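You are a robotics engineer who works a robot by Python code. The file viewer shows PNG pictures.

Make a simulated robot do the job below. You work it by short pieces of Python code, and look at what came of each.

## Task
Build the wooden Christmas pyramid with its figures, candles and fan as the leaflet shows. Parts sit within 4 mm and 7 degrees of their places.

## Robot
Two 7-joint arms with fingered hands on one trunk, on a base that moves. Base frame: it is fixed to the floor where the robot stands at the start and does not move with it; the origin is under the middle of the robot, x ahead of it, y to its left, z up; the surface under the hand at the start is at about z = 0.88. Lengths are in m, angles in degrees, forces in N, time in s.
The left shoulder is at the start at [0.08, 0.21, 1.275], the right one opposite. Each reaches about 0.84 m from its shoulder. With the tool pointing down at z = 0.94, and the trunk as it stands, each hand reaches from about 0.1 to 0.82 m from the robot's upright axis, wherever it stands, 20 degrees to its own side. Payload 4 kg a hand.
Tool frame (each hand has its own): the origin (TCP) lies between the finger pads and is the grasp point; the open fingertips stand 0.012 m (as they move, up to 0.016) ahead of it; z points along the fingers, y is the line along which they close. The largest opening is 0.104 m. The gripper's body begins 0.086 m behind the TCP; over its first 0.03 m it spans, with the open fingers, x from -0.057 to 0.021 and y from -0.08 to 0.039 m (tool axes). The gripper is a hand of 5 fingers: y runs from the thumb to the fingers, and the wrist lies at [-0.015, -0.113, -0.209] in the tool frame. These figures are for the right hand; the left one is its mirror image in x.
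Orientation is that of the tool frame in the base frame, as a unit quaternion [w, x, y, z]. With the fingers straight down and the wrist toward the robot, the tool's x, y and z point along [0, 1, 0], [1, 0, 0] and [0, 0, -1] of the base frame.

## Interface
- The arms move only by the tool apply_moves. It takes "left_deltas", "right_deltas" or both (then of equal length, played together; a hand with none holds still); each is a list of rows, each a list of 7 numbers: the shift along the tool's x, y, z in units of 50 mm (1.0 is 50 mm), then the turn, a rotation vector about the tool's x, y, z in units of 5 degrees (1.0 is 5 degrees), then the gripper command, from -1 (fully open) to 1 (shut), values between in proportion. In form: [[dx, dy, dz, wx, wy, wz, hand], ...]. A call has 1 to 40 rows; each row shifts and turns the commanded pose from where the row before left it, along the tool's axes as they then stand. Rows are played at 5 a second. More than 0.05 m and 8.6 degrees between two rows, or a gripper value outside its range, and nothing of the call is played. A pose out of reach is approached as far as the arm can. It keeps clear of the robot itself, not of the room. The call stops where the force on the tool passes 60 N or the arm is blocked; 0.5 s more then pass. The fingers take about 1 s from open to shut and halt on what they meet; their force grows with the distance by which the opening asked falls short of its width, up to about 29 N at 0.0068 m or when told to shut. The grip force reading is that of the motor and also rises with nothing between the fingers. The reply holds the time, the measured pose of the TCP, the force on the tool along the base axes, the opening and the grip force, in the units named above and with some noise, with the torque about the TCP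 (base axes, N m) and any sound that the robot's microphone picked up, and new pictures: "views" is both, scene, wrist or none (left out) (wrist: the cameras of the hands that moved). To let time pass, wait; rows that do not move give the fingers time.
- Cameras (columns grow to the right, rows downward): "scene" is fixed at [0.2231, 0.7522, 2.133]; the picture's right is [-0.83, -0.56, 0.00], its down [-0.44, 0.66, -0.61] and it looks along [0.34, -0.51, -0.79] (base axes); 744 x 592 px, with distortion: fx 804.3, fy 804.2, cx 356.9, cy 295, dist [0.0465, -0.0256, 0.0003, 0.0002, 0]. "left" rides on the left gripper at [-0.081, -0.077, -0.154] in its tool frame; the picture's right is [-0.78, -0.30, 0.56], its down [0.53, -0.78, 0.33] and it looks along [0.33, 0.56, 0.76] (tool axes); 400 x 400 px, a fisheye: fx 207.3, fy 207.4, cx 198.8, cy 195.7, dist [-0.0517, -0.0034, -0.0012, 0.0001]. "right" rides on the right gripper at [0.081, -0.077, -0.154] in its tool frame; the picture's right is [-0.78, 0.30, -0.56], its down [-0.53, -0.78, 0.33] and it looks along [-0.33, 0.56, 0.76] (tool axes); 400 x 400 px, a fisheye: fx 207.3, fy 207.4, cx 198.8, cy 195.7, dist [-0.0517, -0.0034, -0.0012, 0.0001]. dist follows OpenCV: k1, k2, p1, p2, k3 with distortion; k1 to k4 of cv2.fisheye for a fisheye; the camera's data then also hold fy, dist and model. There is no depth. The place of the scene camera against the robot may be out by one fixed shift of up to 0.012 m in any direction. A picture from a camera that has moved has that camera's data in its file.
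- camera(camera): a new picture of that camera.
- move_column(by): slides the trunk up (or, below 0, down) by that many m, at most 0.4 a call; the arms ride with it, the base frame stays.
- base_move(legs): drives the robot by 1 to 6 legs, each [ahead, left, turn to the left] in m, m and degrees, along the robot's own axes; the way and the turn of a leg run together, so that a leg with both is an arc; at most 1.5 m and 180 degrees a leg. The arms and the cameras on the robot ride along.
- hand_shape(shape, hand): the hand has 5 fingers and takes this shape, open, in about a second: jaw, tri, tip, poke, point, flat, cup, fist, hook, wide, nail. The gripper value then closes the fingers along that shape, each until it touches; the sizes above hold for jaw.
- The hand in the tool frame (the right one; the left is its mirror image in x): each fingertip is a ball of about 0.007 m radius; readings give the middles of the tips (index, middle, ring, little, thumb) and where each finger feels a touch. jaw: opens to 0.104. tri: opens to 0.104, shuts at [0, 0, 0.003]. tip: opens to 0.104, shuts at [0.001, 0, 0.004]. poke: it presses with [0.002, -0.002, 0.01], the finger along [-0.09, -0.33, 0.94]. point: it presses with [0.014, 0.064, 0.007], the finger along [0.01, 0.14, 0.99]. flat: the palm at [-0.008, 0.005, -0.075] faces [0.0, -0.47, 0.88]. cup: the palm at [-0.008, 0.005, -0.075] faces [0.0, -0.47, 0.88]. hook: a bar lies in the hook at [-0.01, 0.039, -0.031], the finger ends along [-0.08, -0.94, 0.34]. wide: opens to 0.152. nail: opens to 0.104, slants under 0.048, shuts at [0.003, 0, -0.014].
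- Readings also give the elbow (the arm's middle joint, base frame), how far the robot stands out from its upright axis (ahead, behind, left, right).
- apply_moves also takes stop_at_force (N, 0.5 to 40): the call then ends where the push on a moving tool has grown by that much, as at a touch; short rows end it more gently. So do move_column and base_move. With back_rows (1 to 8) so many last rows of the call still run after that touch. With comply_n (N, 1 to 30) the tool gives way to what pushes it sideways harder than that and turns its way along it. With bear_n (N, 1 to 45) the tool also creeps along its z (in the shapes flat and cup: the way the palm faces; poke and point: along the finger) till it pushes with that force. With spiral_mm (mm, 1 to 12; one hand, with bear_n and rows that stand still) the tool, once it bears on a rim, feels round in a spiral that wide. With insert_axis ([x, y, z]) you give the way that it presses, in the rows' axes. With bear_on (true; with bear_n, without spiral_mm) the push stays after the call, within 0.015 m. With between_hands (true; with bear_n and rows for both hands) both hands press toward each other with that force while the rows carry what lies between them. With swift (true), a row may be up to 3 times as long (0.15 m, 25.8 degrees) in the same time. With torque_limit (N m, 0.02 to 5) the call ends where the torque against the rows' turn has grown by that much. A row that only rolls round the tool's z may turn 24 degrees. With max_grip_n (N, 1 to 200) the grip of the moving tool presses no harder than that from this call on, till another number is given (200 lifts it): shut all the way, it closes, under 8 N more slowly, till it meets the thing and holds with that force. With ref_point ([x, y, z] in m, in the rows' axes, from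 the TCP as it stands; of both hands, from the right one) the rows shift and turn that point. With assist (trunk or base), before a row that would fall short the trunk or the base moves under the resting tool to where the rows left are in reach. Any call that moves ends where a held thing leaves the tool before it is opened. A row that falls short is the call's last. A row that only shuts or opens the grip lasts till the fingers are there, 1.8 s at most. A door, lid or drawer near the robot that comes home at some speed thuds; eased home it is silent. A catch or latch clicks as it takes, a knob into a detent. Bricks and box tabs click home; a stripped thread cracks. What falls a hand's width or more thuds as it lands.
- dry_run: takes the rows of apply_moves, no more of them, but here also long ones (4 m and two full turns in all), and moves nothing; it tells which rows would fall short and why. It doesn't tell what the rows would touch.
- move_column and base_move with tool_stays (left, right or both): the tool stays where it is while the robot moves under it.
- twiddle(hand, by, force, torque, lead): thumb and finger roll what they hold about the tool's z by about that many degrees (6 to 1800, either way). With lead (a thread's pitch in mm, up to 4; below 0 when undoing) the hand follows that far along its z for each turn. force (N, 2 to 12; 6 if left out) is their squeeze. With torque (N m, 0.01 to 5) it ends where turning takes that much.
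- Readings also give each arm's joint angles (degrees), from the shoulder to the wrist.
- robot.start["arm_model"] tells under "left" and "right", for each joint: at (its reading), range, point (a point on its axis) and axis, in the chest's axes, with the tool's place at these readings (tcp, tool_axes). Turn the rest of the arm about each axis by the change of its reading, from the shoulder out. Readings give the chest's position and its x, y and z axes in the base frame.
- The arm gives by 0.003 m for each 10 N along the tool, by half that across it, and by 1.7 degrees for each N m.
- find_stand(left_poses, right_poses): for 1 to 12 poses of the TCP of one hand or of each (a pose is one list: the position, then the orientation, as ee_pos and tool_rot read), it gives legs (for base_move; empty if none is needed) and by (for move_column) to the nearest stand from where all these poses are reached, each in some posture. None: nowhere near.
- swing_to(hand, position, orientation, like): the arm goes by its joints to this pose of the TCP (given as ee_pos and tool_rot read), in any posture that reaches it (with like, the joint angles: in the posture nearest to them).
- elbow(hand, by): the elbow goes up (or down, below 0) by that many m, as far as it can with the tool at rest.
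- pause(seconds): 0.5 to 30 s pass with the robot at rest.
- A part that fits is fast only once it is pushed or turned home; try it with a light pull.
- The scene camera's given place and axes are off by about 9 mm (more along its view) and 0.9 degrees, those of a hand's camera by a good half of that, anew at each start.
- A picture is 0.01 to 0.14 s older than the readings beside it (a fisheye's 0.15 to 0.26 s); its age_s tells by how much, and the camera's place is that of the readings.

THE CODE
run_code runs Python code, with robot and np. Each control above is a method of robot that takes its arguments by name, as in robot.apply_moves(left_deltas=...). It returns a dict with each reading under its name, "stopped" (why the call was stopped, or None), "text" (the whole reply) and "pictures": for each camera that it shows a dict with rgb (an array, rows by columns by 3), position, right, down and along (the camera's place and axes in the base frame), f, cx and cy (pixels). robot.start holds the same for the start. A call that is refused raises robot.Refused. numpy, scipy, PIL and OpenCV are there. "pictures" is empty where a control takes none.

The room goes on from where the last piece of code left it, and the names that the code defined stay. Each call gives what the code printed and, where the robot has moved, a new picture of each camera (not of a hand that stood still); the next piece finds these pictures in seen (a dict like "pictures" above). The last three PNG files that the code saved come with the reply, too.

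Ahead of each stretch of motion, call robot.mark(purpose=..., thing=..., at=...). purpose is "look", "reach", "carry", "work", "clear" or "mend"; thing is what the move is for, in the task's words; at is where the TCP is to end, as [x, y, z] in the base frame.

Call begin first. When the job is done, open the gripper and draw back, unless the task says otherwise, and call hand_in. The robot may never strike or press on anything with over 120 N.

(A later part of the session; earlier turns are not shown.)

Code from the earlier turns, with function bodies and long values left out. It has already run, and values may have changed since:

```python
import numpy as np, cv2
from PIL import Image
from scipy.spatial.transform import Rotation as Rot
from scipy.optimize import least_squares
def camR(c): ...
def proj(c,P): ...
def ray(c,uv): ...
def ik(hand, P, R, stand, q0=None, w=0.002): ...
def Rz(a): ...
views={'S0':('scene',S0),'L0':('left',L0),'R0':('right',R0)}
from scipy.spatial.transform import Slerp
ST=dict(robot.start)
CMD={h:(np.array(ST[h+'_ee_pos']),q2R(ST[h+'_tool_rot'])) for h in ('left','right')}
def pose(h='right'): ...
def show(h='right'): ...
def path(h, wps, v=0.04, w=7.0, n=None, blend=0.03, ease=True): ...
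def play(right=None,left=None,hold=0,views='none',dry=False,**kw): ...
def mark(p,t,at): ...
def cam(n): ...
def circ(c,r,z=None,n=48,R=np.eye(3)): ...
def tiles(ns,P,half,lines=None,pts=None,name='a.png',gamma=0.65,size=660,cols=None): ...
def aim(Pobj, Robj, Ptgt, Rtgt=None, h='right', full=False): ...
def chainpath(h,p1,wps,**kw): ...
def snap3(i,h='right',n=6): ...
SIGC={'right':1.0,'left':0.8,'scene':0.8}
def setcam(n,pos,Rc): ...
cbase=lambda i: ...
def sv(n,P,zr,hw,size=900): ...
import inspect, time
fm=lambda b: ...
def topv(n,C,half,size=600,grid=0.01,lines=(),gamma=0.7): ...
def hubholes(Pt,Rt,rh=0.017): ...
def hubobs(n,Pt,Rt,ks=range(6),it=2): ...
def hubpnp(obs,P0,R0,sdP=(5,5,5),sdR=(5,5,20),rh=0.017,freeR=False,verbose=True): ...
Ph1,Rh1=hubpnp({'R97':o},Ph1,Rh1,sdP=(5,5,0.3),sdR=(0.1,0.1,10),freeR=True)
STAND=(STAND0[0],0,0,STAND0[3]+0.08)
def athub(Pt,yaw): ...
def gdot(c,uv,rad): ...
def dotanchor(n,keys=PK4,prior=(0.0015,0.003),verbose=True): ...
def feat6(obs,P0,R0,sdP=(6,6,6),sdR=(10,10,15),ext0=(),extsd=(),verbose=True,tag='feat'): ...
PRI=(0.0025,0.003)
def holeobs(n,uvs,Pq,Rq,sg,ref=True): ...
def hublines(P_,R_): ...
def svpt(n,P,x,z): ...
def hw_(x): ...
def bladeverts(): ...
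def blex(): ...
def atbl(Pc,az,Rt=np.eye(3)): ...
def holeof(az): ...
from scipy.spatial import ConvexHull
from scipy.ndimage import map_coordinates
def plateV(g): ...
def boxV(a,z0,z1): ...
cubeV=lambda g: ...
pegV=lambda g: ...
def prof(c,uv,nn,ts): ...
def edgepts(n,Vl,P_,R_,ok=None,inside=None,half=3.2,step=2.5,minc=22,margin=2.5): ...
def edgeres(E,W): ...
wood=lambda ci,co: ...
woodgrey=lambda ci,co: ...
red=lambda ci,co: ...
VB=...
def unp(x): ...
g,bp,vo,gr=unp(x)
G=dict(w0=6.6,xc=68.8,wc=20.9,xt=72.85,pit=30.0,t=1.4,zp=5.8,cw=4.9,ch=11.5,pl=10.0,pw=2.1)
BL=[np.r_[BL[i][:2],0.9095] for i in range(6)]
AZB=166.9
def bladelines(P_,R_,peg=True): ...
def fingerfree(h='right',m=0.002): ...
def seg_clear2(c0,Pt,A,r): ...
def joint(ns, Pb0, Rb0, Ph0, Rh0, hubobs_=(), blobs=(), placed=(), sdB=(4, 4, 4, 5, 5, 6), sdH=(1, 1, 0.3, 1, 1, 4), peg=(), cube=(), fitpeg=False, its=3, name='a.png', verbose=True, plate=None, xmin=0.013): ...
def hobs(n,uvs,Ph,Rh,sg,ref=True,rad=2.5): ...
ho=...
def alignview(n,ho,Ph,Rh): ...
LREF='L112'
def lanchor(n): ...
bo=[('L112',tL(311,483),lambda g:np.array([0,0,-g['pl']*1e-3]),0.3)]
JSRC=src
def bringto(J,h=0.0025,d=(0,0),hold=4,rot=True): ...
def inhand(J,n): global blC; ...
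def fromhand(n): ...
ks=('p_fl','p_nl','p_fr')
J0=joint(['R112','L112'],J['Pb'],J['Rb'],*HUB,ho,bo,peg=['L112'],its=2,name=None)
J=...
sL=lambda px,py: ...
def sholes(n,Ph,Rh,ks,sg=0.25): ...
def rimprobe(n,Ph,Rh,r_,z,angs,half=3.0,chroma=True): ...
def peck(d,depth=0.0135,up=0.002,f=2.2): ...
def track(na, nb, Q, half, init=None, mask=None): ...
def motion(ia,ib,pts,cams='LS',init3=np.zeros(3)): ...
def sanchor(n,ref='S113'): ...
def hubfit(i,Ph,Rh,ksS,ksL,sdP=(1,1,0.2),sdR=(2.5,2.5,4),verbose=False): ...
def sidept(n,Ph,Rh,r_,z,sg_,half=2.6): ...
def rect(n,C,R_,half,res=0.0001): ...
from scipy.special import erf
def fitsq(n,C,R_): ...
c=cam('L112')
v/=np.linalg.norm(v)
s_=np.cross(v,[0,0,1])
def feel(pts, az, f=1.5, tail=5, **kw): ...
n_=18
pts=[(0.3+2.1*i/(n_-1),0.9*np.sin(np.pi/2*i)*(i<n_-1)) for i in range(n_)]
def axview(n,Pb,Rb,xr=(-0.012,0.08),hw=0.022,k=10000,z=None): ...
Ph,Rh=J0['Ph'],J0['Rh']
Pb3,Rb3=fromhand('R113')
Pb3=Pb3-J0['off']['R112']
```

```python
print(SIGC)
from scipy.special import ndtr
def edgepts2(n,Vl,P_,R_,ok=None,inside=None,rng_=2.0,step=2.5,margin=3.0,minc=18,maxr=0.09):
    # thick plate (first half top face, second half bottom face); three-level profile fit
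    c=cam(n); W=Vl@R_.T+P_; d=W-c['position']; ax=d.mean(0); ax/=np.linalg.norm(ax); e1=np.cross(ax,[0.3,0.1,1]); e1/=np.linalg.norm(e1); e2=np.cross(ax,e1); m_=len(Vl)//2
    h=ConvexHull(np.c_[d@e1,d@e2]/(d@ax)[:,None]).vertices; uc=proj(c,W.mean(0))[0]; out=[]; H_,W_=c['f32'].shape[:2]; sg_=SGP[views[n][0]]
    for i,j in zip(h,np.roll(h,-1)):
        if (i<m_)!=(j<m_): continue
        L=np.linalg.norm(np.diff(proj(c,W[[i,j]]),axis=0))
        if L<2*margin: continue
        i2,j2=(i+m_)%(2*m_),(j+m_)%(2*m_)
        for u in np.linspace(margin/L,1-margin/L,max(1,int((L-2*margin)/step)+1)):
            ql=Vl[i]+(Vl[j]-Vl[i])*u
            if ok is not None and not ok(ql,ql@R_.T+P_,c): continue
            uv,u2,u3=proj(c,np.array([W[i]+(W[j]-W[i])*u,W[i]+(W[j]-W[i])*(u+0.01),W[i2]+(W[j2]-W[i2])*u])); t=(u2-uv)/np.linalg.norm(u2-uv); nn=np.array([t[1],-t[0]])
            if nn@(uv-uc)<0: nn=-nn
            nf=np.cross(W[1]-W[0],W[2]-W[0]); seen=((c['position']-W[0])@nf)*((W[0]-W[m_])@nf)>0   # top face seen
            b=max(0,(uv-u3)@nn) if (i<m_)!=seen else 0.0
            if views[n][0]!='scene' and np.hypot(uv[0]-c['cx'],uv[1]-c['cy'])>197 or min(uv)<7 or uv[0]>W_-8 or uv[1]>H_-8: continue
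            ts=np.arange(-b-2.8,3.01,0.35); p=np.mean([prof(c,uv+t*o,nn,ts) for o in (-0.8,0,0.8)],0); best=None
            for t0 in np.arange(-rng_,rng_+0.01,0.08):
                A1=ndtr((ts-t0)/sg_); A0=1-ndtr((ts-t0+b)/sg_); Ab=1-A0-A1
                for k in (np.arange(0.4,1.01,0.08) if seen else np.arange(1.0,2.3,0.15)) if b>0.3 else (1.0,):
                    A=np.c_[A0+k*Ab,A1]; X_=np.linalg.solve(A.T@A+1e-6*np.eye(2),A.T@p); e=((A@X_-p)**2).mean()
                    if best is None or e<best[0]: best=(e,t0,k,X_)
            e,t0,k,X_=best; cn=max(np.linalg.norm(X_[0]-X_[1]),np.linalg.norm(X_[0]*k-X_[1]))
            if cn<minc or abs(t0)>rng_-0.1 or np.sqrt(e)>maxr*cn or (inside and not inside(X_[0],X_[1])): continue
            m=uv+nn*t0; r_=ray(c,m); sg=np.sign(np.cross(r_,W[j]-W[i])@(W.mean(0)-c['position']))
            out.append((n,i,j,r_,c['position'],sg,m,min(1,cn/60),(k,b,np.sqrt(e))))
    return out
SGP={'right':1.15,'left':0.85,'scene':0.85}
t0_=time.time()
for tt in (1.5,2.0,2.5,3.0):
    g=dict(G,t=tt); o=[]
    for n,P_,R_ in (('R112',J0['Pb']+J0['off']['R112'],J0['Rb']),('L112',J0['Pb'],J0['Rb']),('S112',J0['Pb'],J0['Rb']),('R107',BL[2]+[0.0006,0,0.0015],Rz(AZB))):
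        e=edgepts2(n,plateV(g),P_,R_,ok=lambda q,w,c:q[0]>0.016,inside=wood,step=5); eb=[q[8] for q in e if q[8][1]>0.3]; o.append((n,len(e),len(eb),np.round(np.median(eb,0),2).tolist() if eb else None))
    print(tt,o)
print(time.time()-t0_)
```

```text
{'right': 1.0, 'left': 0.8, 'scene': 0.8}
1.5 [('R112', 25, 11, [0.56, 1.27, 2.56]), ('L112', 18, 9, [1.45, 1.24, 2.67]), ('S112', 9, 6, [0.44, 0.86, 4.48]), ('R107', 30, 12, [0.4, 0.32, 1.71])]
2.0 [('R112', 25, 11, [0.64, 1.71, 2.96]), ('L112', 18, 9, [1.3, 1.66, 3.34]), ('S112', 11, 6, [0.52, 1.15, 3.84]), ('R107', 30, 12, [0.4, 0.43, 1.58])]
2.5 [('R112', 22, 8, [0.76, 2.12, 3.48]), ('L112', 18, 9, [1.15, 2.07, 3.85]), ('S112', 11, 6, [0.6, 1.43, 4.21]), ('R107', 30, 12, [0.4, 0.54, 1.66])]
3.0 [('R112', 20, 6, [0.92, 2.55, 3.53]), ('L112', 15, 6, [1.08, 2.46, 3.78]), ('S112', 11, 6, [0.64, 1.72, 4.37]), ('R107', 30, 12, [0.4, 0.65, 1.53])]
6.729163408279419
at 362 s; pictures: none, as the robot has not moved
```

```python
G0=dict(G,t=1.8); gk=['w0','xc','wc','xt','pit','t','zp','cw']; gs=np.array([1,2,2,2,0.3,0.2,1,0.2])
VB2=[v for v in VB if v[0] in ('R107','R108','R111','R97','R98','R89','R90','R84','R73')]; VN=sorted(set(n for n,b in VB2)); oldvo=vo
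x=np.zeros(len(gk)+16+3*len(VN)+2); x[24:-2]=np.concatenate([oldvo[n] for n in VN])*1e3
for it in range(2):
    g,bp,vo,gr=unp(x); E=[(n,b,edgepts2(n,plateV(g),bp[b][0]+vo[n],bp[b][1],ok=lambda q,w,c:q[0]>0.014,inside=woodgrey,step=6),edgepts(n,cubeV(g),bp[b][0]+vo[n],bp[b][1],ok=lambda q,w,c:q[2]>0.011 or q[0]<-0.004,inside=red,half=2.6,step=2,margin=2)) for n,b in VB2]
    def f(x):
        g,bp,vo,gr=unp(x); Vp,Vc=plateV(g),cubeV(g); r=[]
        for n,b,ep,ec in E:
            P_,R_=bp[b][0]+vo[n],bp[b][1]
            r+= [(edgeres(ep,Vp@R_.T+P_)-gr[0])*np.array([e[7] for e in ep])/0.2,(edgeres(ec,Vc@R_.T+P_)-gr[1])*np.array([e[7] for e in ec])/0.25]
        o=len(gk); return np.r_[np.concatenate(r),x[:o]/gs,x[o:o+16]/np.tile([1.5,1.5,1.5,1.5],4),x[o+16:-2]/1.2,x[-2:]/0.1]
    s=least_squares(f,x,loss='soft_l1',max_nfev=8); x=s.x
g,bp,vo,gr=unp(x); sd=np.sqrt(np.diag(np.linalg.inv(s.jac.T@s.jac)))
print({k:round(float(v),2) for k,v in g.items()},sd[:8].round(2),gr,'n',len(s.fun),'med',np.median(abs(s.fun))); print(x[8:24].reshape(4,4).round(2))
```

```text
{'w0': 6.59, 'xc': 69.13, 'wc': 21.37, 'xt': 73.15, 'pit': 29.79, 't': 2.05, 'zp': 5.27, 'cw': 4.82, 'ch': 11.5, 'pl': 12.0, 'pw': 2.4} [0.14 0.28 0.17 0.3  0.3  0.23 0.14 0.1 ] [ 0.0581 -0.0702] n 488 med 0.45596022899916644
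[[-0.04 -0.63  0.   -0.01]
 [-0.06  0.02  0.36  0.26]
 [ 0.08  0.13 -0.19  0.14]
 [ 0.01 -0.3   0.1  -1.05]]
at 362 s; pictures: none, as the robot has not moved
```

```python
G.update(w0=6.6,xc=69.1,wc=21.4,xt=73.15,pit=30.0,t=2.0,zp=6.0,cw=4.9,ch=12.0,pl=12.0,pw=2.5); CH=0.012; ZPL=0.006
BL=[np.r_[BL[i][:2],0.9089] for i in range(6)]
a=JSRC.index("        for n in plate:"); b=JSRC.index("        if it>0:")
JSRC2=JSRC[:a]+"        for n in plate: E.append((n,'p',edgepts(n,plateV(g),Pb+off[n],Rb,ok=lambda q,w,c:q[0]>xmin and ff(q,w,c),inside=wood,half=hf,step=3) if it==0 and its>2 else edgepts2(n,plateV(g),Pb+off[n],Rb,ok=lambda q,w,c:q[0]>xmin and ff(q,w,c),inside=wood,step=2 if n[0]=='S' else 3.5,rng_=1.6)))\n"+JSRC[b:]
JSRC2=JSRC2.replace("0.5 if k in 'pu' else","0.4 if k in 'pu' else").replace("[0.25]*3","[0.1]*3")
exec(JSRC2)
def lanchor(n,verbose=True):
    a=cam(LREF)['f32']; b=views[n][1]['f32']; box=np.s_[268:350,205:355]
    ga,gb=[np.ascontiguousarray(((x[...,0]-x[...,2])/(x.sum(2)+30)*300)[box]).astype(np.float32) for x in (a,b)]
    w=np.eye(2,3,dtype=np.float32); cc,w=cv2.findTransformECC(ga,gb,w,cv2.MOTION_TRANSLATION,(3,60,1e-5),None,1); sh=w[:,2]
    c=cam(LREF); u0=np.array([285.,295]); r0,r1=ray(c,u0),ray(c,u0+sh); dR=Rot.from_rotvec(np.cross(r1,r0)).as_matrix()
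    setcam(n,c['position'],dR@camR(c))
    if verbose: print(n,'shift px',sh.round(2),'cc',round(cc,3))
for i in (113,114,115,116,117): lanchor('L%d'%i)
def sanchor(n):
    c=cam(SREF); u,sh=track(SREF,n,np.array([0.62,-0.02,0.89]),(30,14)); r0,r1=ray(c,u),ray(c,u+sh); setcam(n,c['position'],Rot.from_rotvec(np.cross(r1,r0)).as_matrix()@camR(c)); return sh
SREF='S112'; print([sanchor('S%d'%i).round(2) for i in (113,114,115,116,117)])
_ff=fingerfree; fingerfree=lambda *a,**k:(lambda q,w,c:True)
hoR=[o for o in ho if o[0]=='R112']; hoL=[o for o in ho if o[0]=='L112']; hoS=sholes('S112',J0['Ph'],J0['Rh'],(1,2,3,4,5))
kw=dict(sdH=(0.3,0.3,0.2,0.4,0.4,1),peg=['L112'],its=2,name=None,xmin=0.016)
for nn_,hh in ((['R112','L112'],hoR+hoL),(['S112','L112'],hoS+hoL),(['R112','L112','S112'],hoR+hoL+hoS)):
    Jx=joint(nn_,J0['Pb'],J0['Rb'],J0['Ph'],J0['Rh'],hh,[('L112',bo[0][1],np.array([0,0,-0.0126]),0.4)],**kw)
fingerfree=_ff
```

```text
L113 shift px [ 0.02 -0.02] cc 1.0
L114 shift px [-0.01  0.  ] cc 1.0
L115 shift px [ 0.02 -0.05] cc 0.999
L116 shift px [-0.02 -0.05] cc 0.999
L117 shift px [-0.05 -0.03] cc 1.0
[array([0., 0.]), array([0., 0.]), array([0., 0.]), array([0., 0.]), array([-0.02,  0.02])]
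edges [('R112', 'p', 37, 0.36), ('L112', 'p', 25, 0.7), ('L112', 'g', 12, 0.25)] pts [[-0.7, 0.9], [0.0, 0.2], [1.1, -0.5], [0.6, 0.1], [-1.7, -0.1], [1.2, -0.2], [0.7, -0.2], [0.1, 0.1], [-1.0, -0.1], [0.7, 0.1], [1.3, 1.4]]
hub [0.702  0.0087 1.1106] yaw 18.9 tilt [0.4 0.3] Roff [0.8 0.1 2. ] grow [-0.02 -0.12 -0.  ] peg 11.96 2.5
tip-hole mm [-2.69 -1.44  9.05] roll,droop,yaw [-4.2  2.9  2. ] sd [0.31 0.43 0.33 0.58 0.5  0.63]
edges [('S112', 'p', 29, 0.41), ('L112', 'p', 26, 0.62), ('L112', 'g', 12, 0.27)] pts [[-0.4, 1.7], [1.0, -1.0], [-1.3, 0.2], [0.2, 1.0], [0.2, -1.1], [-1.7, -0.1], [0.7, -0.2], [0.2, -0.1], [0.0, 0.2], [-0.7, 0.0], [1.0, 0.0], [1.4, 0.9]]
hub [0.702  0.0088 1.1106] yaw 18.5 tilt [0.4 0.4] Roff [-0.  0. -0.] grow [ 0.   -0.12  0.  ] peg 11.96 2.5
tip-hole mm [-1.99 -2.85  8.83] roll,droop,yaw [-4.   2.9  2.6] sd [0.36 0.56 0.35 0.53 0.52 0.76]
edges [('R112', 'p', 36, 0.38), ('L112', 'p', 25, 0.91), ('S112', 'p', 30, 0.43), ('L112', 'g', 12, 0.24)] pts [[-0.1, 2.7], [1.1, 2.5], [1.5, 0.3], [1.4, 1.3], [-1.6, -0.0], [0.9, -0.2], [0.4, -0.0], [0.2, 0.4], [-0.6, 0.3], [1.1, 0.2], [-0.2, 0.1], [1.1, -2.6], [-1.2, -1.3], [0.3, -0.5], [0.3, -2.6], [1.2, 1.0]]
hub [0.7019 0.0087 1.1106] yaw 18.5 tilt [0.3 0.2] Roff [0.5 0.3 1. ] grow [ 0.03 -0.11  0.01] peg 11.96 2.5
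tip-hole mm [-2.22 -2.13  8.99] roll,droop,yaw [-4.2  2.9  2.7] sd [0.28 0.39 0.33 0.5  0.49 0.53]
at 362 s; pictures: none, as the robot has not moved
```

```python
fingerfree=lambda *a,**k:(lambda q,w,c:True)
def autoho(i,Ph,Rh,ksS,ksL,ksR=(),offR=np.zeros(3)):
    o=sholes('S%d'%i,Ph,Rh,ksS,0.25)+sholes('L%d'%i,Ph,Rh,ksL,0.35)
    if len(ksR): o+=sholes('R%d'%i,Ph+offR,Rh,ksR,0.3)
    return o
JSRC3=JSRC2.replace("for n,uv,q,sg in hubobs_: r.append(ptres(n,uv,Ph+Rh@q+off[n])/sg)","for n,uv,q,sg in hubobs_: r.append(ptres(n,uv,Ph+Rh@q+off[n])/sg if not np.isscalar(q) else sideres(n,uv,Ph+off[n],Rh[:,2],q)/sg)").replace("sdH=(1,1,0.3,1,1,4),","sdH=(1,1,0.3,1,1,4),sdO=(2.0,1.5),").replace("[2.0]*3,[1.5]*3","[sdO[0]]*3,[sdO[1]]*3")
JSRC3=JSRC3.replace("edgepts(n,plateV(g),Pb+off[n],Rb,ok=lambda q,w,c:q[0]>xmin and ff(q,w,c),inside=wood,half=hf,step=3) if it==0 and its>2 else","edgepts(n,plateV(g),Pb+off[n],Rb,ok=lambda q,w,c:q[0]>xmin and ff(q,w,c),inside=wood,half=hf,step=3) if it==0 and its>2 else underpts(n,g,Pb+off[n],Rb,lambda q,w,c:q[0]>xmin and ff(q,w,c)) if n[0]=='L' and (cam(n)['position']-Pb)@(Rb@[0,-0.5,0.866])<0 else")
def underpts(n,g,Pb,Rb,ok): return [(e[0],e[1]+5,e[2]+5)+e[3:] for e in edgepts(n,plateV(g)[5:],Pb,Rb,ok=ok,inside=wood,half=3.0,step=3)]
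def sideres(n,uv,P_,a,r_):
    c=cam(n); nn=np.cross(ray(c,uv),a); return np.array([(abs((P_-c['position'])@nn)/np.linalg.norm(nn)-r_)*1e3])
exec(JSRC3)
def hubsides(n,Ph,Rh): return [(n,sidept(n,Ph,Rh,r_,z,sg_),r_,0.3) for r_,zs in ((0.0249,(-0.004,-0.008,-0.012)),(0.0133,(-0.025,-0.028))) for z in zs for sg_ in (-1,1)]
Jx=joint(['R112','L112','S112'],J0['Pb'],J0['Rb'],J0['Ph'],J0['Rh'],hoR+hoL+hoS+hubsides('L112',J0['Ph'],J0['Rh']),[('L112',bo[0][1],np.array([0,0,-0.0126]),0.4)],**kw); inhand(Jx,'R112'); JX=Jx
for i in (113,114,115,116,117):
    dotanchor('R%d'%i,ks,prior=PRI,verbose=False); Pb,Rb=fromhand('R%d'%i); Pb=Pb-JX['off']['R112']
    Ph_,Rh_=hubfit(i,JX['Ph']+([0.0018,0.0007,0] if i==117 else 0),JX['Rh'],(1,2,4,5),(1,2,3,4,5),sdP=(2,2,0.2))
    print('==',i); Jx=joint(['R%d'%i,'L%d'%i,'S%d'%i],Pb,Rb,Ph_,Rh_,autoho(i,Ph_,Rh_,(1,2,4,5),(1,2,3,4,5))+hubsides('L%d'%i,Ph_,Rh_),[],sdH=(1,1,0.2,1,1,1),sdB=(2,2,2,2,2,2),sdO=(2,0.2),peg=['L%d'%i],its=3,name='a.png' if i==117 else None,xmin=0.016,verbose=False)
    print('tip-hole (rad,tan,z)',(Jx['Rk'].T@(Jx['tip']-Jx['Hk'])*1000).round(2),'by R motion',(Jx['Rk'].T@(Pb-Rb[:,2]*0.012-Jx['Hk'])*1000).round(2),'rot',np.degrees(Rot.from_matrix(Jx['Rk'].T@Jx['Rb']).as_rotvec()).round(1),'hub',((Jx['Ph']-JX['Ph'])*1000).round(2),np.degrees(Jx['Rh'][:2,2]).round(1),np.degrees(np.arctan2(Jx['Rh'][1,0],Jx['Rh'][0,0])).round(1))
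```

```text
edges [('R112', 'p', 37, 0.38), ('L112', 'p', 29, 0.45), ('S112', 'p', 29, 0.7), ('L112', 'g', 12, 0.26)] pts [[-0.2, 1.7], [1.0, 1.3], [1.4, -0.2], [1.4, 0.6], [-1.3, 0.1], [1.3, -0.1], [0.8, -0.0], [0.5, 0.3], [-0.3, 0.2], [1.4, 0.3], [-0.1, 0.3], [1.2, -2.5], [-1.1, -1.3], [0.4, -0.5], [0.3, -2.4], [-1.6], [0.4], [-2.6], [-1.5], [-1.9], [-1.1], [0.0], [0.5], [0.0], [0.1], [1.4, -0.3]]
hub [0.7019 0.0087 1.1105] yaw 18.5 tilt [0.4 0.3] Roff [0.6 0.3 1.7] grow [0.09 0.19 0.18] peg 12.0 2.51
tip-hole mm [-2.75 -1.14  9.81] roll,droop,yaw [-3.   2.7  2.6] sd [0.26 0.37 0.26 0.52 0.39 0.52]
== 113
tip-hole (rad,tan,z) [ 0.33 -1.19  2.99] by R motion [ 0.32 -1.33  2.74] rot [-2.  -0.6  0.7] hub [ 0.21 -0.1  -0.11] [1.  0.1] 18.5
== 114
tip-hole (rad,tan,z) [-0.06  0.66  1.76] by R motion [-0.2   0.25  1.52] rot [-1.6 -1.2  0.8] hub [ 0.18  0.04 -0.09] [1.1 0.1] 18.4
== 115
tip-hole (rad,tan,z) [-0.33  0.88  0.47] by R motion [-0.06 -0.19 -0.15] rot [-0.5 -2.9  0.2] hub [ 0.2  -0.01 -0.01] [3.2 1.5] 18.9
== 116
tip-hole (rad,tan,z) [-1.64  0.45  0.61] by R motion [-1.55 -0.62 -0.44] rot [-1.3 -3.   0.4] hub [ 1.02  0.39 -0.1 ] [3.3 1.3] 18.7
== 117
tip-hole (rad,tan,z) [-1.71  0.05  0.38] by R motion [-1.88 -0.91 -0.01] rot [-0.7 -1.9  4.5] hub [ 2.6   1.66 -0.31] [3.8 2.1] 18.0
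at 362 s; pictures: a.png
```

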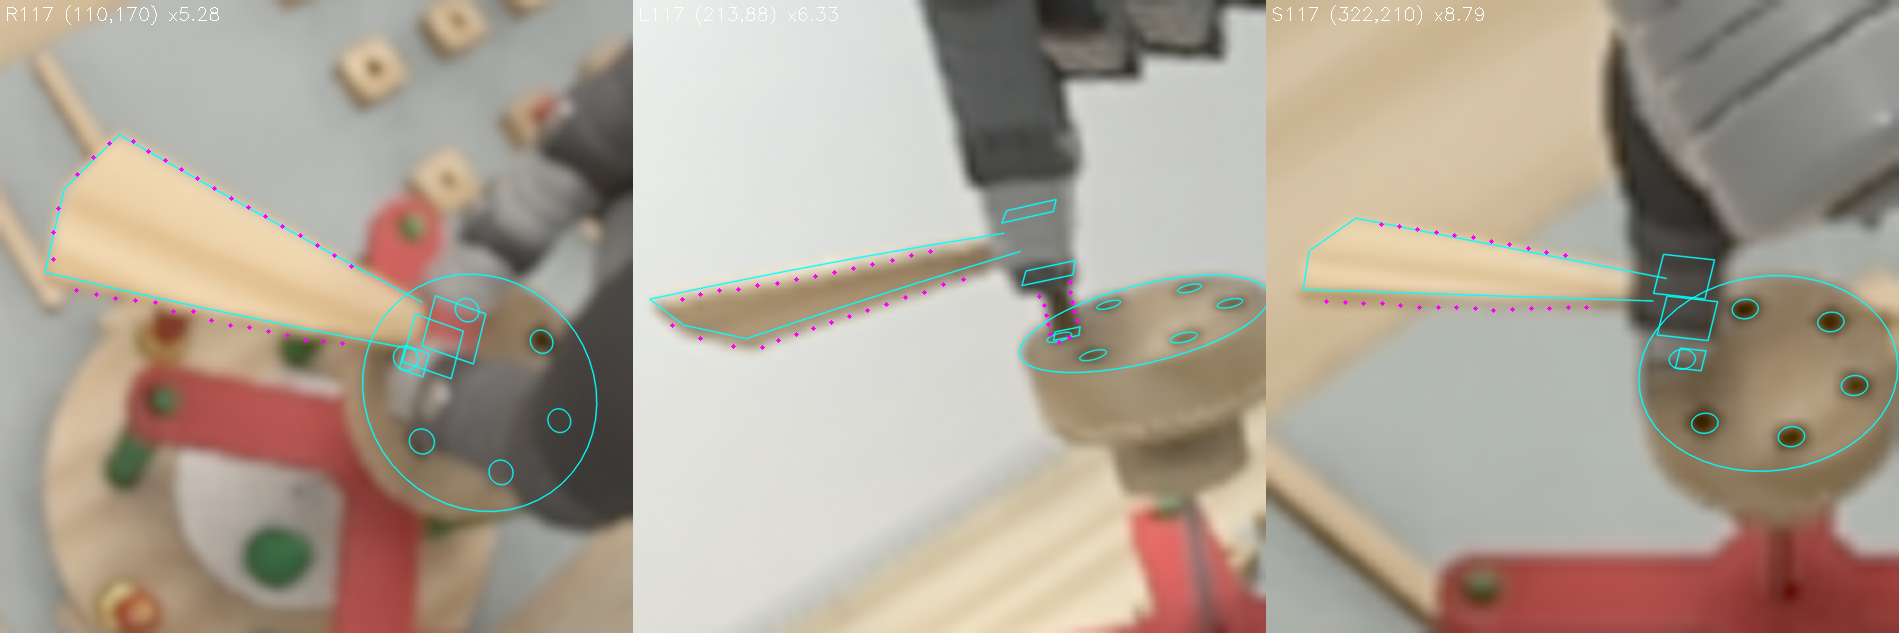

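```python
J=Jx; WH=0.002775
def tiltpose(J,roll,droop,x,z,xt=None):
    # blade pose with the peg's low corner x (radial), xt (tangential) from the hole's walls and z above the hub
    sx=-1 if droop<0 else 1; sy=1 if roll<0 else -1; xt=x if xt is None else xt
    Rb=J['Rk']@Rot.from_rotvec(np.radians([roll,droop,0])).as_matrix(); cl=np.array([sx*0.0025,sy*0.0025,-0.012])
    return J['Hk']+J['Rk']@np.array([sx*(WH-x*1e-3),sy*(WH-xt*1e-3),z*1e-3])-Rb@cl,Rb
def handfor(J,Pb,Rb): return aim(J['Pb'],J['Rb'],Pb,Rb)+(1.0,)
def corner(J,roll,droop):
    sx=-1 if droop<0 else 1; sy=1 if roll<0 else -1; q=J['Rk'].T@(J['Pb']+J['Rb']@np.array([sx*0.0025,sy*0.0025,-0.012])-J['Hk'])*1e3
    return np.array([WH*1e3-sx*q[0],WH*1e3-sy*q[1],q[2]])
q0=np.array(ST['right_joint angles']); print(q0)
for roll in (-10,10):
    Pn,Rn,_=handfor(J,*tiltpose(J,roll,-9,2.8,1.0)); q,e1,e2,m=ik('right',Pn,Rn,STAND,q0); print(roll,q.round(),m, play(right=path('right',[(Pn,Rn)],n=5),dry=True)[:60])
```

```text
[  -8.9   87.3  -89.5   59.6   56.1 -110.1  139.6]
-10 [ -15.   93. -107.   58.   64. -107.  151.] 7.803714409824977 every row is in reach
right fingertips at the last pose, as 
10 [ -1.  92. -95.  67.  68. -99. 151.] 15.965655852530134 every row is in reach
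right fingertips at the last pose, as
at 362 s; pictures: scene
```

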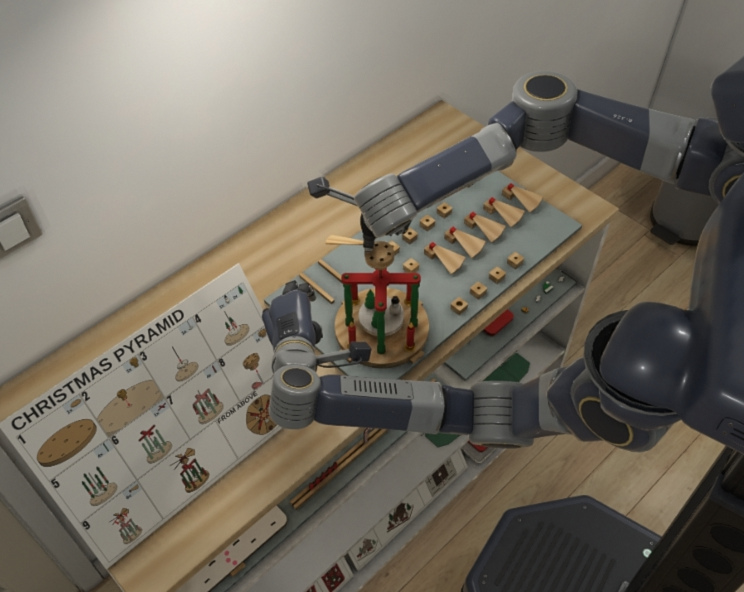

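```python
RO,DR=10,-9
P,R=CMD['right']; mark('mend','fan blade',P-[0,0,0.012])
A0=handfor(J,*tiltpose(J,RO,DR,6.5,3.8)); ps=[(P+[0,0,0.002],R,1.0),(P+[0,0,0.004],R,1.0)]
ps=chainpath('right',ps,[A0[:2]],n=5,ease=False)+[handfor(J,*tiltpose(J,RO,DR,x_,z_)) for x_,z_ in ((5.6,3.0),(4.7,2.3),(3.8,1.7))]
inhand(J,'R117'); offR=J['off']['R117']
r=play(right=ps,hold=4); show('right')
ns=snap3(118); lanchor('L118'); sanchor('S118'); dotanchor('R118',ks,prior=PRI)
Pb,Rb=fromhand('R118'); Pb=Pb-offR
tiles(['R118','L118','S118'],J['Ph']+[0.01,0,0.005],0.035,size=630,gamma=0.55,lines=bladelines(Pb,Rb)+[circ(h_,0.0025,R=J['Rh']) for h_ in hubholes(J['Ph'],J['Rh'])])
```

```text
t 364.8 right P [0.7227 0.0151 1.1363] err mm [-0.3 -0.5 -0.2] rot err [0.22 0.15 0.49] F [-0.8, -0.1, 0.6] T [0.03, 0.01, 0.01] w 0.0048 gf 9.1 stopped None
fine right [0.7219 0.0145 1.1365] vs cmd mm [-1.  -1.   0.1] deg [0.18 0.14 0.38]
L118 shift px [-0.03  0.01] cc 0.999
R118 dots dv [ 0.3 -1.  -0.3  0.8 -0.1 -1. ] res [[0.38, 0.08], [-0.08, 0.07], [-0.13, -0.25]]
at 365 s; pictures: scene, right, a.png
```

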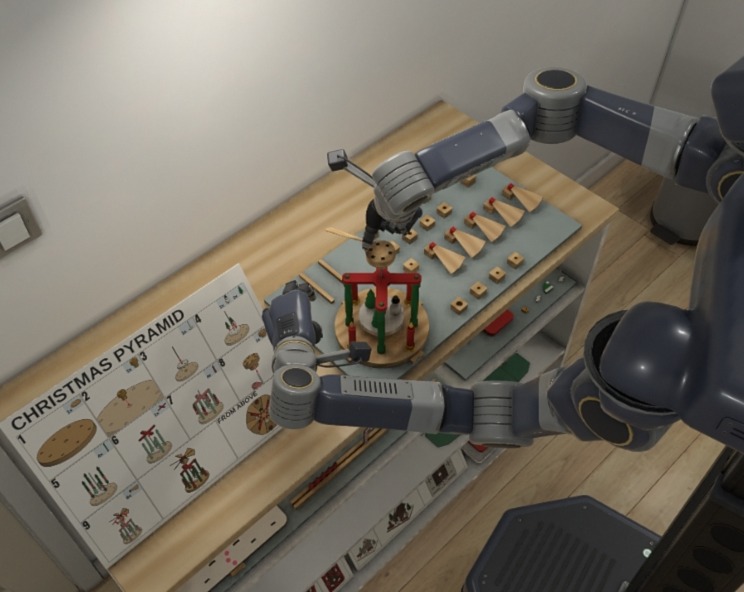

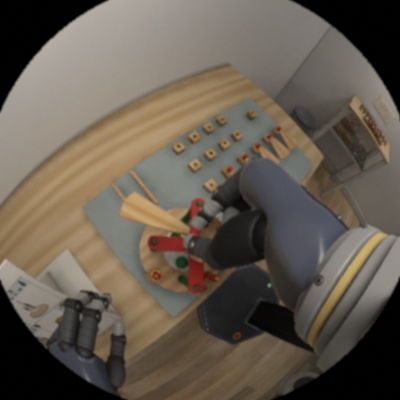

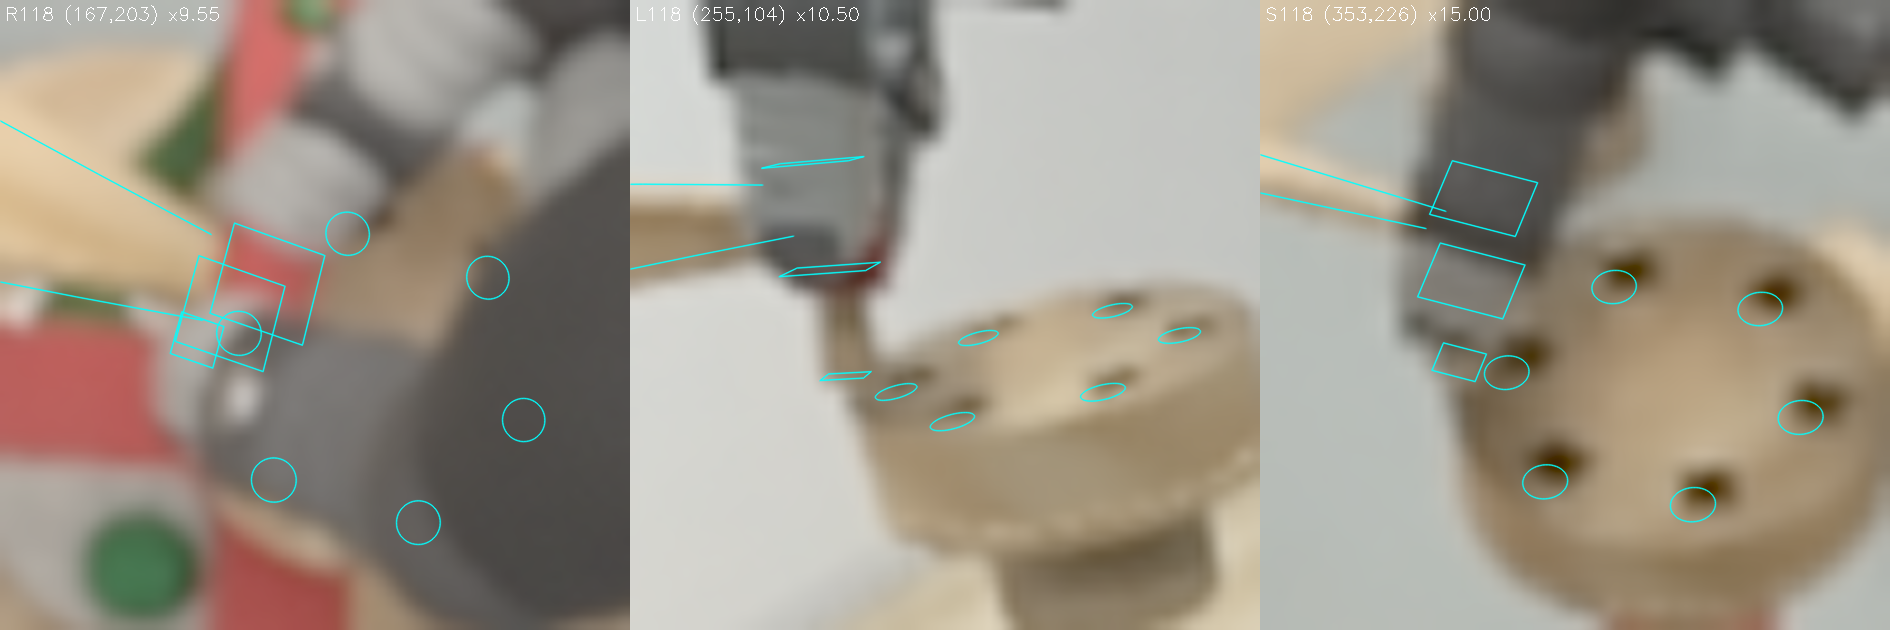

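```python
def fitall(i,Pb,Rb,Ph,Rh,ksS,ksL,ksR=(),name='a.png',blobs=(),sdB=(2,2,2,2,2,2),verbose=True,peg=None,plate=None,xmin=0.016,extra=()):
    Ph_,Rh_=hubfit(i,Ph,Rh,ksS,ksL,sdP=(2,2,0.3)); Ph_,Rh_=hubfit(i,Ph_,Rh_,ksS,ksL,sdP=(2,2,0.3))
    Jx=joint(['R%d'%i,'L%d'%i,'S%d'%i],Pb,Rb,Ph_,Rh_,autoho(i,Ph_,Rh_,ksS,ksL,ksR)+hubsides('L%d'%i,Ph_,Rh_)+list(extra),blobs,sdH=(1,1,0.2,1,1,1),sdB=sdB,sdO=(2,0.2),peg=['L%d'%i] if peg is None else peg,its=3,name=name,xmin=xmin,verbose=verbose,plate=plate)
    report(Jx,Pb,Rb); return Jx
def report(Jx,Pb,Rb): print('tip-hole (rad,tan,z)',(Jx['Rk'].T@(Jx['tip']-Jx['Hk'])*1000).round(2),'by R motion',(Jx['Rk'].T@(Pb-Rb[:,2]*0.012-Jx['Hk'])*1000).round(2),'rot',np.degrees(Rot.from_matrix(Jx['Rk'].T@Jx['Rb']).as_rotvec()).round(1),'hub',((Jx['Ph']-JX['Ph'])*1000).round(2),np.degrees(Jx['Rh'][:2,2]).round(1),np.degrees(np.arctan2(Jx['Rh'][1,0],Jx['Rh'][0,0])).round(1))
J=fitall(118,Pb,Rb,JX['Ph']+[0.0008,0.0002,0],JX['Rh'],(1,2,3,4,5),(1,2,3,4,5)); print(corner(J,RO,DR),ST['right_touch'],ST['right_fingertips'])
```

```text
edges [('R118', 'p', 26, 0.31), ('L118', 'p', 29, 0.35), ('S118', 'p', 16, 0.34), ('L118', 'g', 11, 0.24)] pts [[3.8, 0.7], [-0.2, -1.1], [-2.1, -0.5], [-0.1, 0.9], [1.1, -0.3], [1.3, 0.6], [-0.2, -0.1], [-0.7, -0.1], [0.4, 0.0], [0.3, -0.6], [-2.7], [-0.6], [-2.5], [-1.1], [-2.3], [-1.2], [-0.0], [0.9], [0.7], [0.3]]
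hub [0.7041 0.0073 1.1104] yaw 17.6 tilt [3.5 1.4] Roff [0.7 0.6 4. ] grow [0.11 0.03 0.01] peg 11.99 2.5
tip-hole mm [3.21 7.52 2.26] roll,droop,yaw [11.5 -9.3 -3.3] sd [0.34 0.52 0.35 0.7  0.51 0.59]
tip-hole (rad,tan,z) [5.17 6.19 2.63] by R motion [5.79 5.69 3.56] rot [11.5 -9.3 -3.3] hub [ 2.2  -1.43 -0.19] [3.5 1.4] 17.6
[5.3875 6.7021 1.7268] [[0.0017, 0.0063, 0.0044], None, None, None, [0.0003, -0.0044, 0.0025]] [[0.0011, 0.0101, 0.0039], [-0.0078, -0.0029, -0.0585], [-0.0255, -0.0039, -0.0661], [-0.0366, -0.0057, -0.0715], [0.0001, -0.0088, 0.0033]]
at 365 s; pictures: a.png
```

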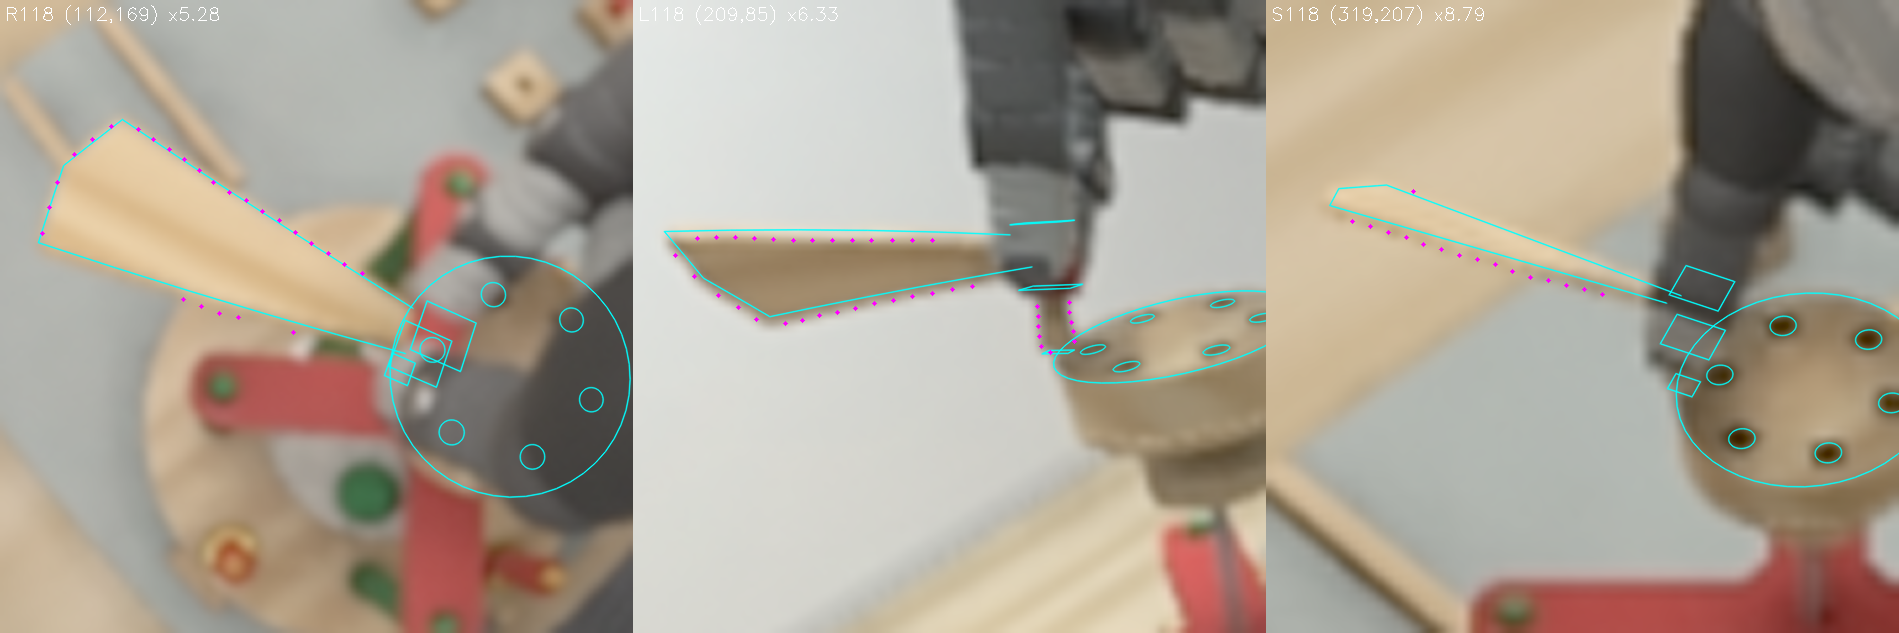

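```python
RO,DR=11,-9
ps=[handfor(J,*tiltpose(J,RO,DR,x_,z_,xt_)) for x_,xt_,z_ in ((5.0,5.6,2.1),(4.4,4.5,1.9),(3.6,3.6,1.5),(2.9,2.9,1.1))]
P,R=CMD['right']; ps[0]=(ps[0][0]*0.5+P*0.5+[0,0,0.0002],Slerp([0,1],Rot.from_matrix([R,ps[0][1]]))(0.5).as_matrix(),1.0)
inhand(J,'R118'); offR=J['off']['R118']
r=play(right=ps,hold=4); show('right')
def look(i,ks_=None):
    global Pb,Rb
    snap3(i); lanchor('L%d'%i,False); sanchor('S%d'%i); dotanchor('R%d'%i,ks_ or ks,prior=PRI,verbose=False); Pb,Rb=fromhand('R%d'%i); Pb=Pb-offR
look(119)
J=fitall(119,Pb,Rb,J['Ph'],J['Rh'],(1,2,3,4,5),(1,2,3,4,5),name=None); print(corner(J,RO,DR))
def pegview(i,J,cams='LS',name='a.png'):
    L=bladelines(J['Pb'],J['Rb'])[3:]+[(np.vstack([boxV(2.775,0,0)[:4],boxV(2.775,0,0)[:1]]))@J['Rk'].T+J['Hk']]; ims=[]
    for cm in cams:
        n=cm+str(i); o=J['off'][n]; tiles([n],J['Hk']+o+[0,0,0.004],0.016,size=1800//len(cams) if len(cams)>2 else 800,gamma=0.55,lines=[l+o for l in L],name=name); ims.append(np.array(Image.open(name)))
    Image.fromarray(np.hstack(ims)).save(name)
pegview(119,J)
```

```text
t 366.5 right P [0.7221 0.0097 1.1367] err mm [ 1.3 -0.7  0.6] rot err [ 0.08  0.08 -0.55] F [-0.1, 0.2, 0.0] T [0.0, -0.03, 0.04] w 0.0048 gf 9.2 stopped None
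fine right [0.7212 0.0091 1.1365] vs cmd mm [ 0.5 -1.3  0.4] deg [ 0.14  0.1  -0.51]
edges [('R119', 'p', 34, 0.35), ('L119', 'p', 29, 0.44), ('S119', 'p', 19, 0.36), ('L119', 'g', 11, 0.16)] pts [[1.6, 0.6], [-0.0, -1.8], [-2.1, -1.0], [-0.6, 0.7], [1.3, 0.2], [0.8, 0.8], [-0.4, 0.3], [-1.0, 0.0], [0.1, 0.0], [3.4, -1.0], [-1.7], [-0.8], [-2.3], [-1.5], [-2.2], [-2.0], [0.6], [0.5], [0.0], [0.8]]
hub [0.7029 0.0072 1.1105] yaw 17.0 tilt [2.8 1.5] Roff [ 1.6 -0.   3. ] grow [0.07 0.   0.04] peg 11.99 2.5
tip-hole mm [2.78 3.54 0.68] roll,droop,yaw [11.5 -9.9  0.7] sd [0.32 0.47 0.34 0.7  0.51 0.56]
tip-hole (rad,tan,z) [3.65 2.56 0.91] by R motion [3.71 1.96 1.52] rot [11.5 -9.9  0.7] hub [ 1.08 -1.46 -0.03] [2.8 1.5] 17.0
[ 4.0375  2.9008 -0.0256]
at 367 s; pictures: scene, right, a.png
```

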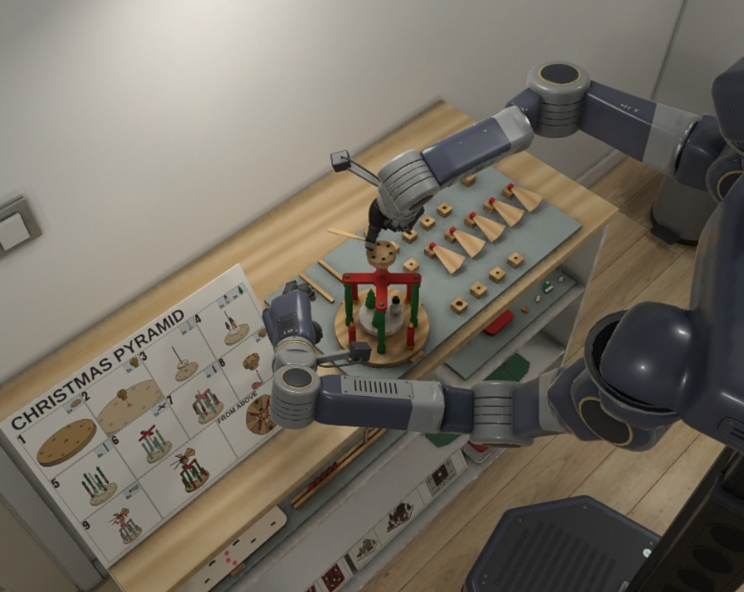

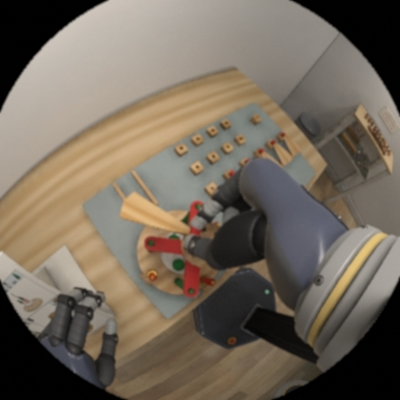

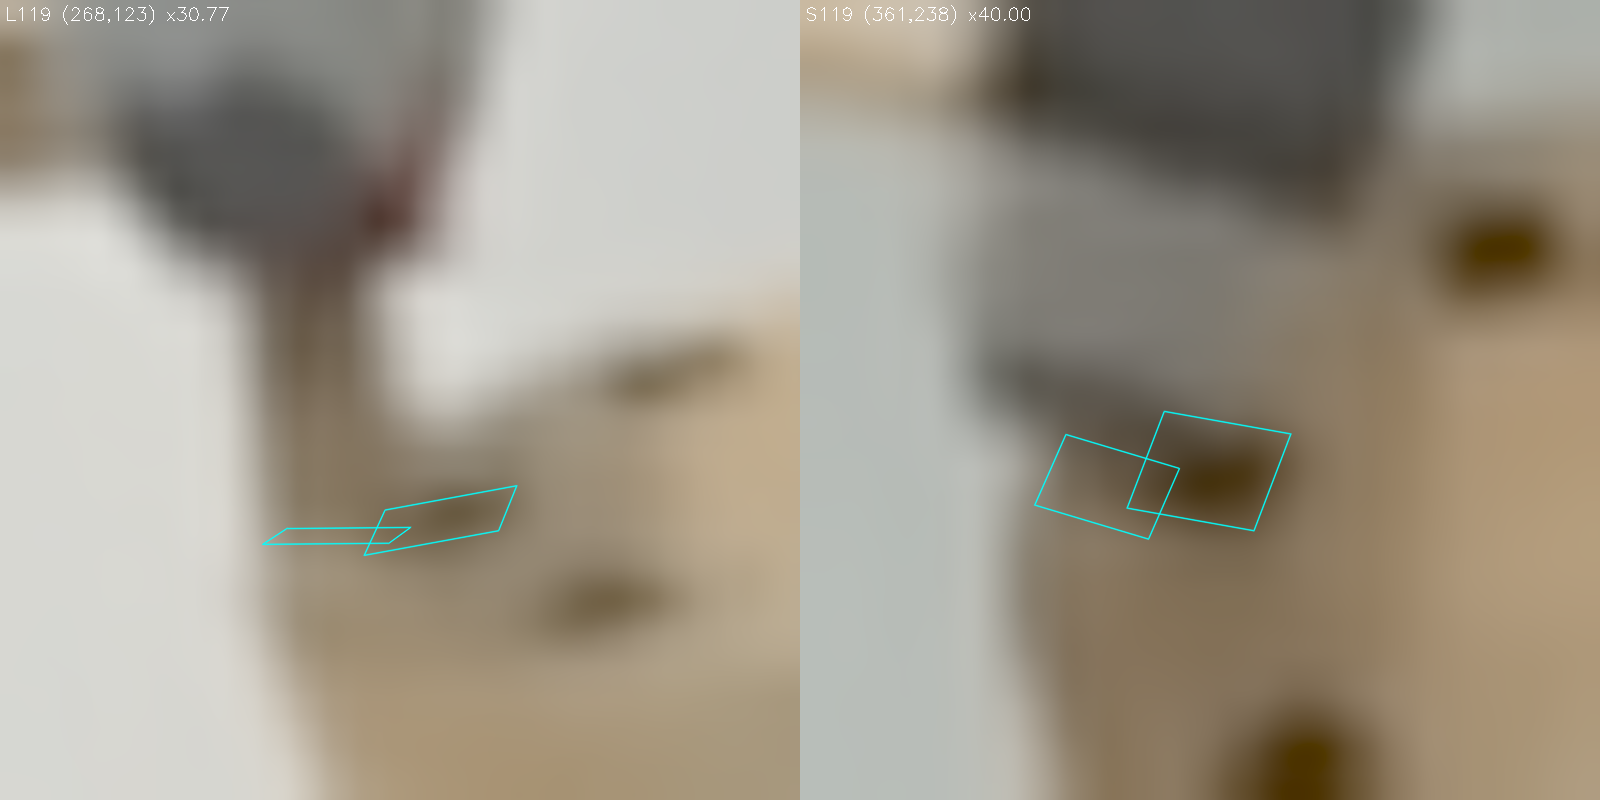

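```python
rr_=np.degrees(Rot.from_matrix(J['Rk'].T@J['Rb']).as_rotvec()); P,R=CMD['right']; c0=corner(J,RO,DR)
def slide(J,pts,f=2.0):
    P,R=CMD['right']; c0=corner(J,RO,DR); sx=-1 if DR<0 else 1; sy=1 if RO<0 else -1
    ps=[(P+J['Rk']@(np.array([-sx*(a-c0[0]),-sy*(b-c0[1]),z-c0[2]])*1e-3),R,1.0) for a,b,z in pts]
    r=play(right=ps,stop_at_force=f,hold=2); show('right'); return r
mark('carry','fan blade',P-[0,0,0.012])
r=slide(J,[(3.1,2.35,0.0),(2.3,1.8,0.0),(1.5,1.3,-0.1),(0.75,0.6,-0.4),(0.0,-0.1,-0.75),(-0.7,-0.8,-1.15),(-1.0,-1.1,-1.8),(-1.2,-1.3,-2.5),(-1.3,-1.4,-3.2)])
inhand(J,'R119'); offR=J['off']['R119']; look(120)
J2=fitall(120,Pb,Rb,J['Ph']-Rz(17)[:,0]*0.001,J['Rh']@Rz(-2),(1,2,3,4,5),(1,2,3,4,5),name=None); print(corner(J2,RO,DR)); pegview(120,J2)
```

```text
t 368.9 right P [0.7187 0.0056 1.1325] err mm [ 1.5  2.3 -1.2] rot err [-0.07 -0.02 -0.04] F [0.7, 0.0, 0.8] T [0.02, 0.0, -0.03] w 0.0048 gf 9.2 stopped None
fine right [0.718  0.0043 1.1329] vs cmd mm [ 0.8  1.  -0.8] deg [-0.03 -0.02 -0.05]
edges [('R120', 'p', 35, 0.4), ('L120', 'p', 29, 0.32), ('S120', 'p', 15, 0.43), ('L120', 'g', 11, 1.08)] pts [[0.2, 1.5], [0.1, -1.0], [-2.0, -1.4], [2.5, 0.2], [5.8, 1.0], [0.7, 3.6], [0.5, -0.4], [-2.8, -0.2], [-0.3, -0.3], [3.5, -2.2], [-2.0], [-0.1], [-2.2], [-1.1], [-2.0], [-0.7], [0.3], [0.9], [0.1], [1.0]]
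hub [0.7028 0.0037 1.1101] yaw 16.1 tilt [2.9 0.2] Roff [0.4 0.2 3.7] grow [ 0.1  -0.01  0.  ] peg 11.95 2.53
tip-hole mm [-1.32  2.47 -1.01] roll,droop,yaw [10.6 -8.2  1.1] sd [0.33 0.56 0.38 0.77 0.56 0.67]
tip-hole (rad,tan,z) [-0.53  2.72 -1.07] by R motion [-0.73  2.61 -2.35] rot [10.6 -8.2  1.1] hub [ 0.98 -4.95 -0.43] [2.9 0.2] 16.1
[-0.1371  3.0354 -1.9407]
at 369 s; pictures: scene, right, a.png
```

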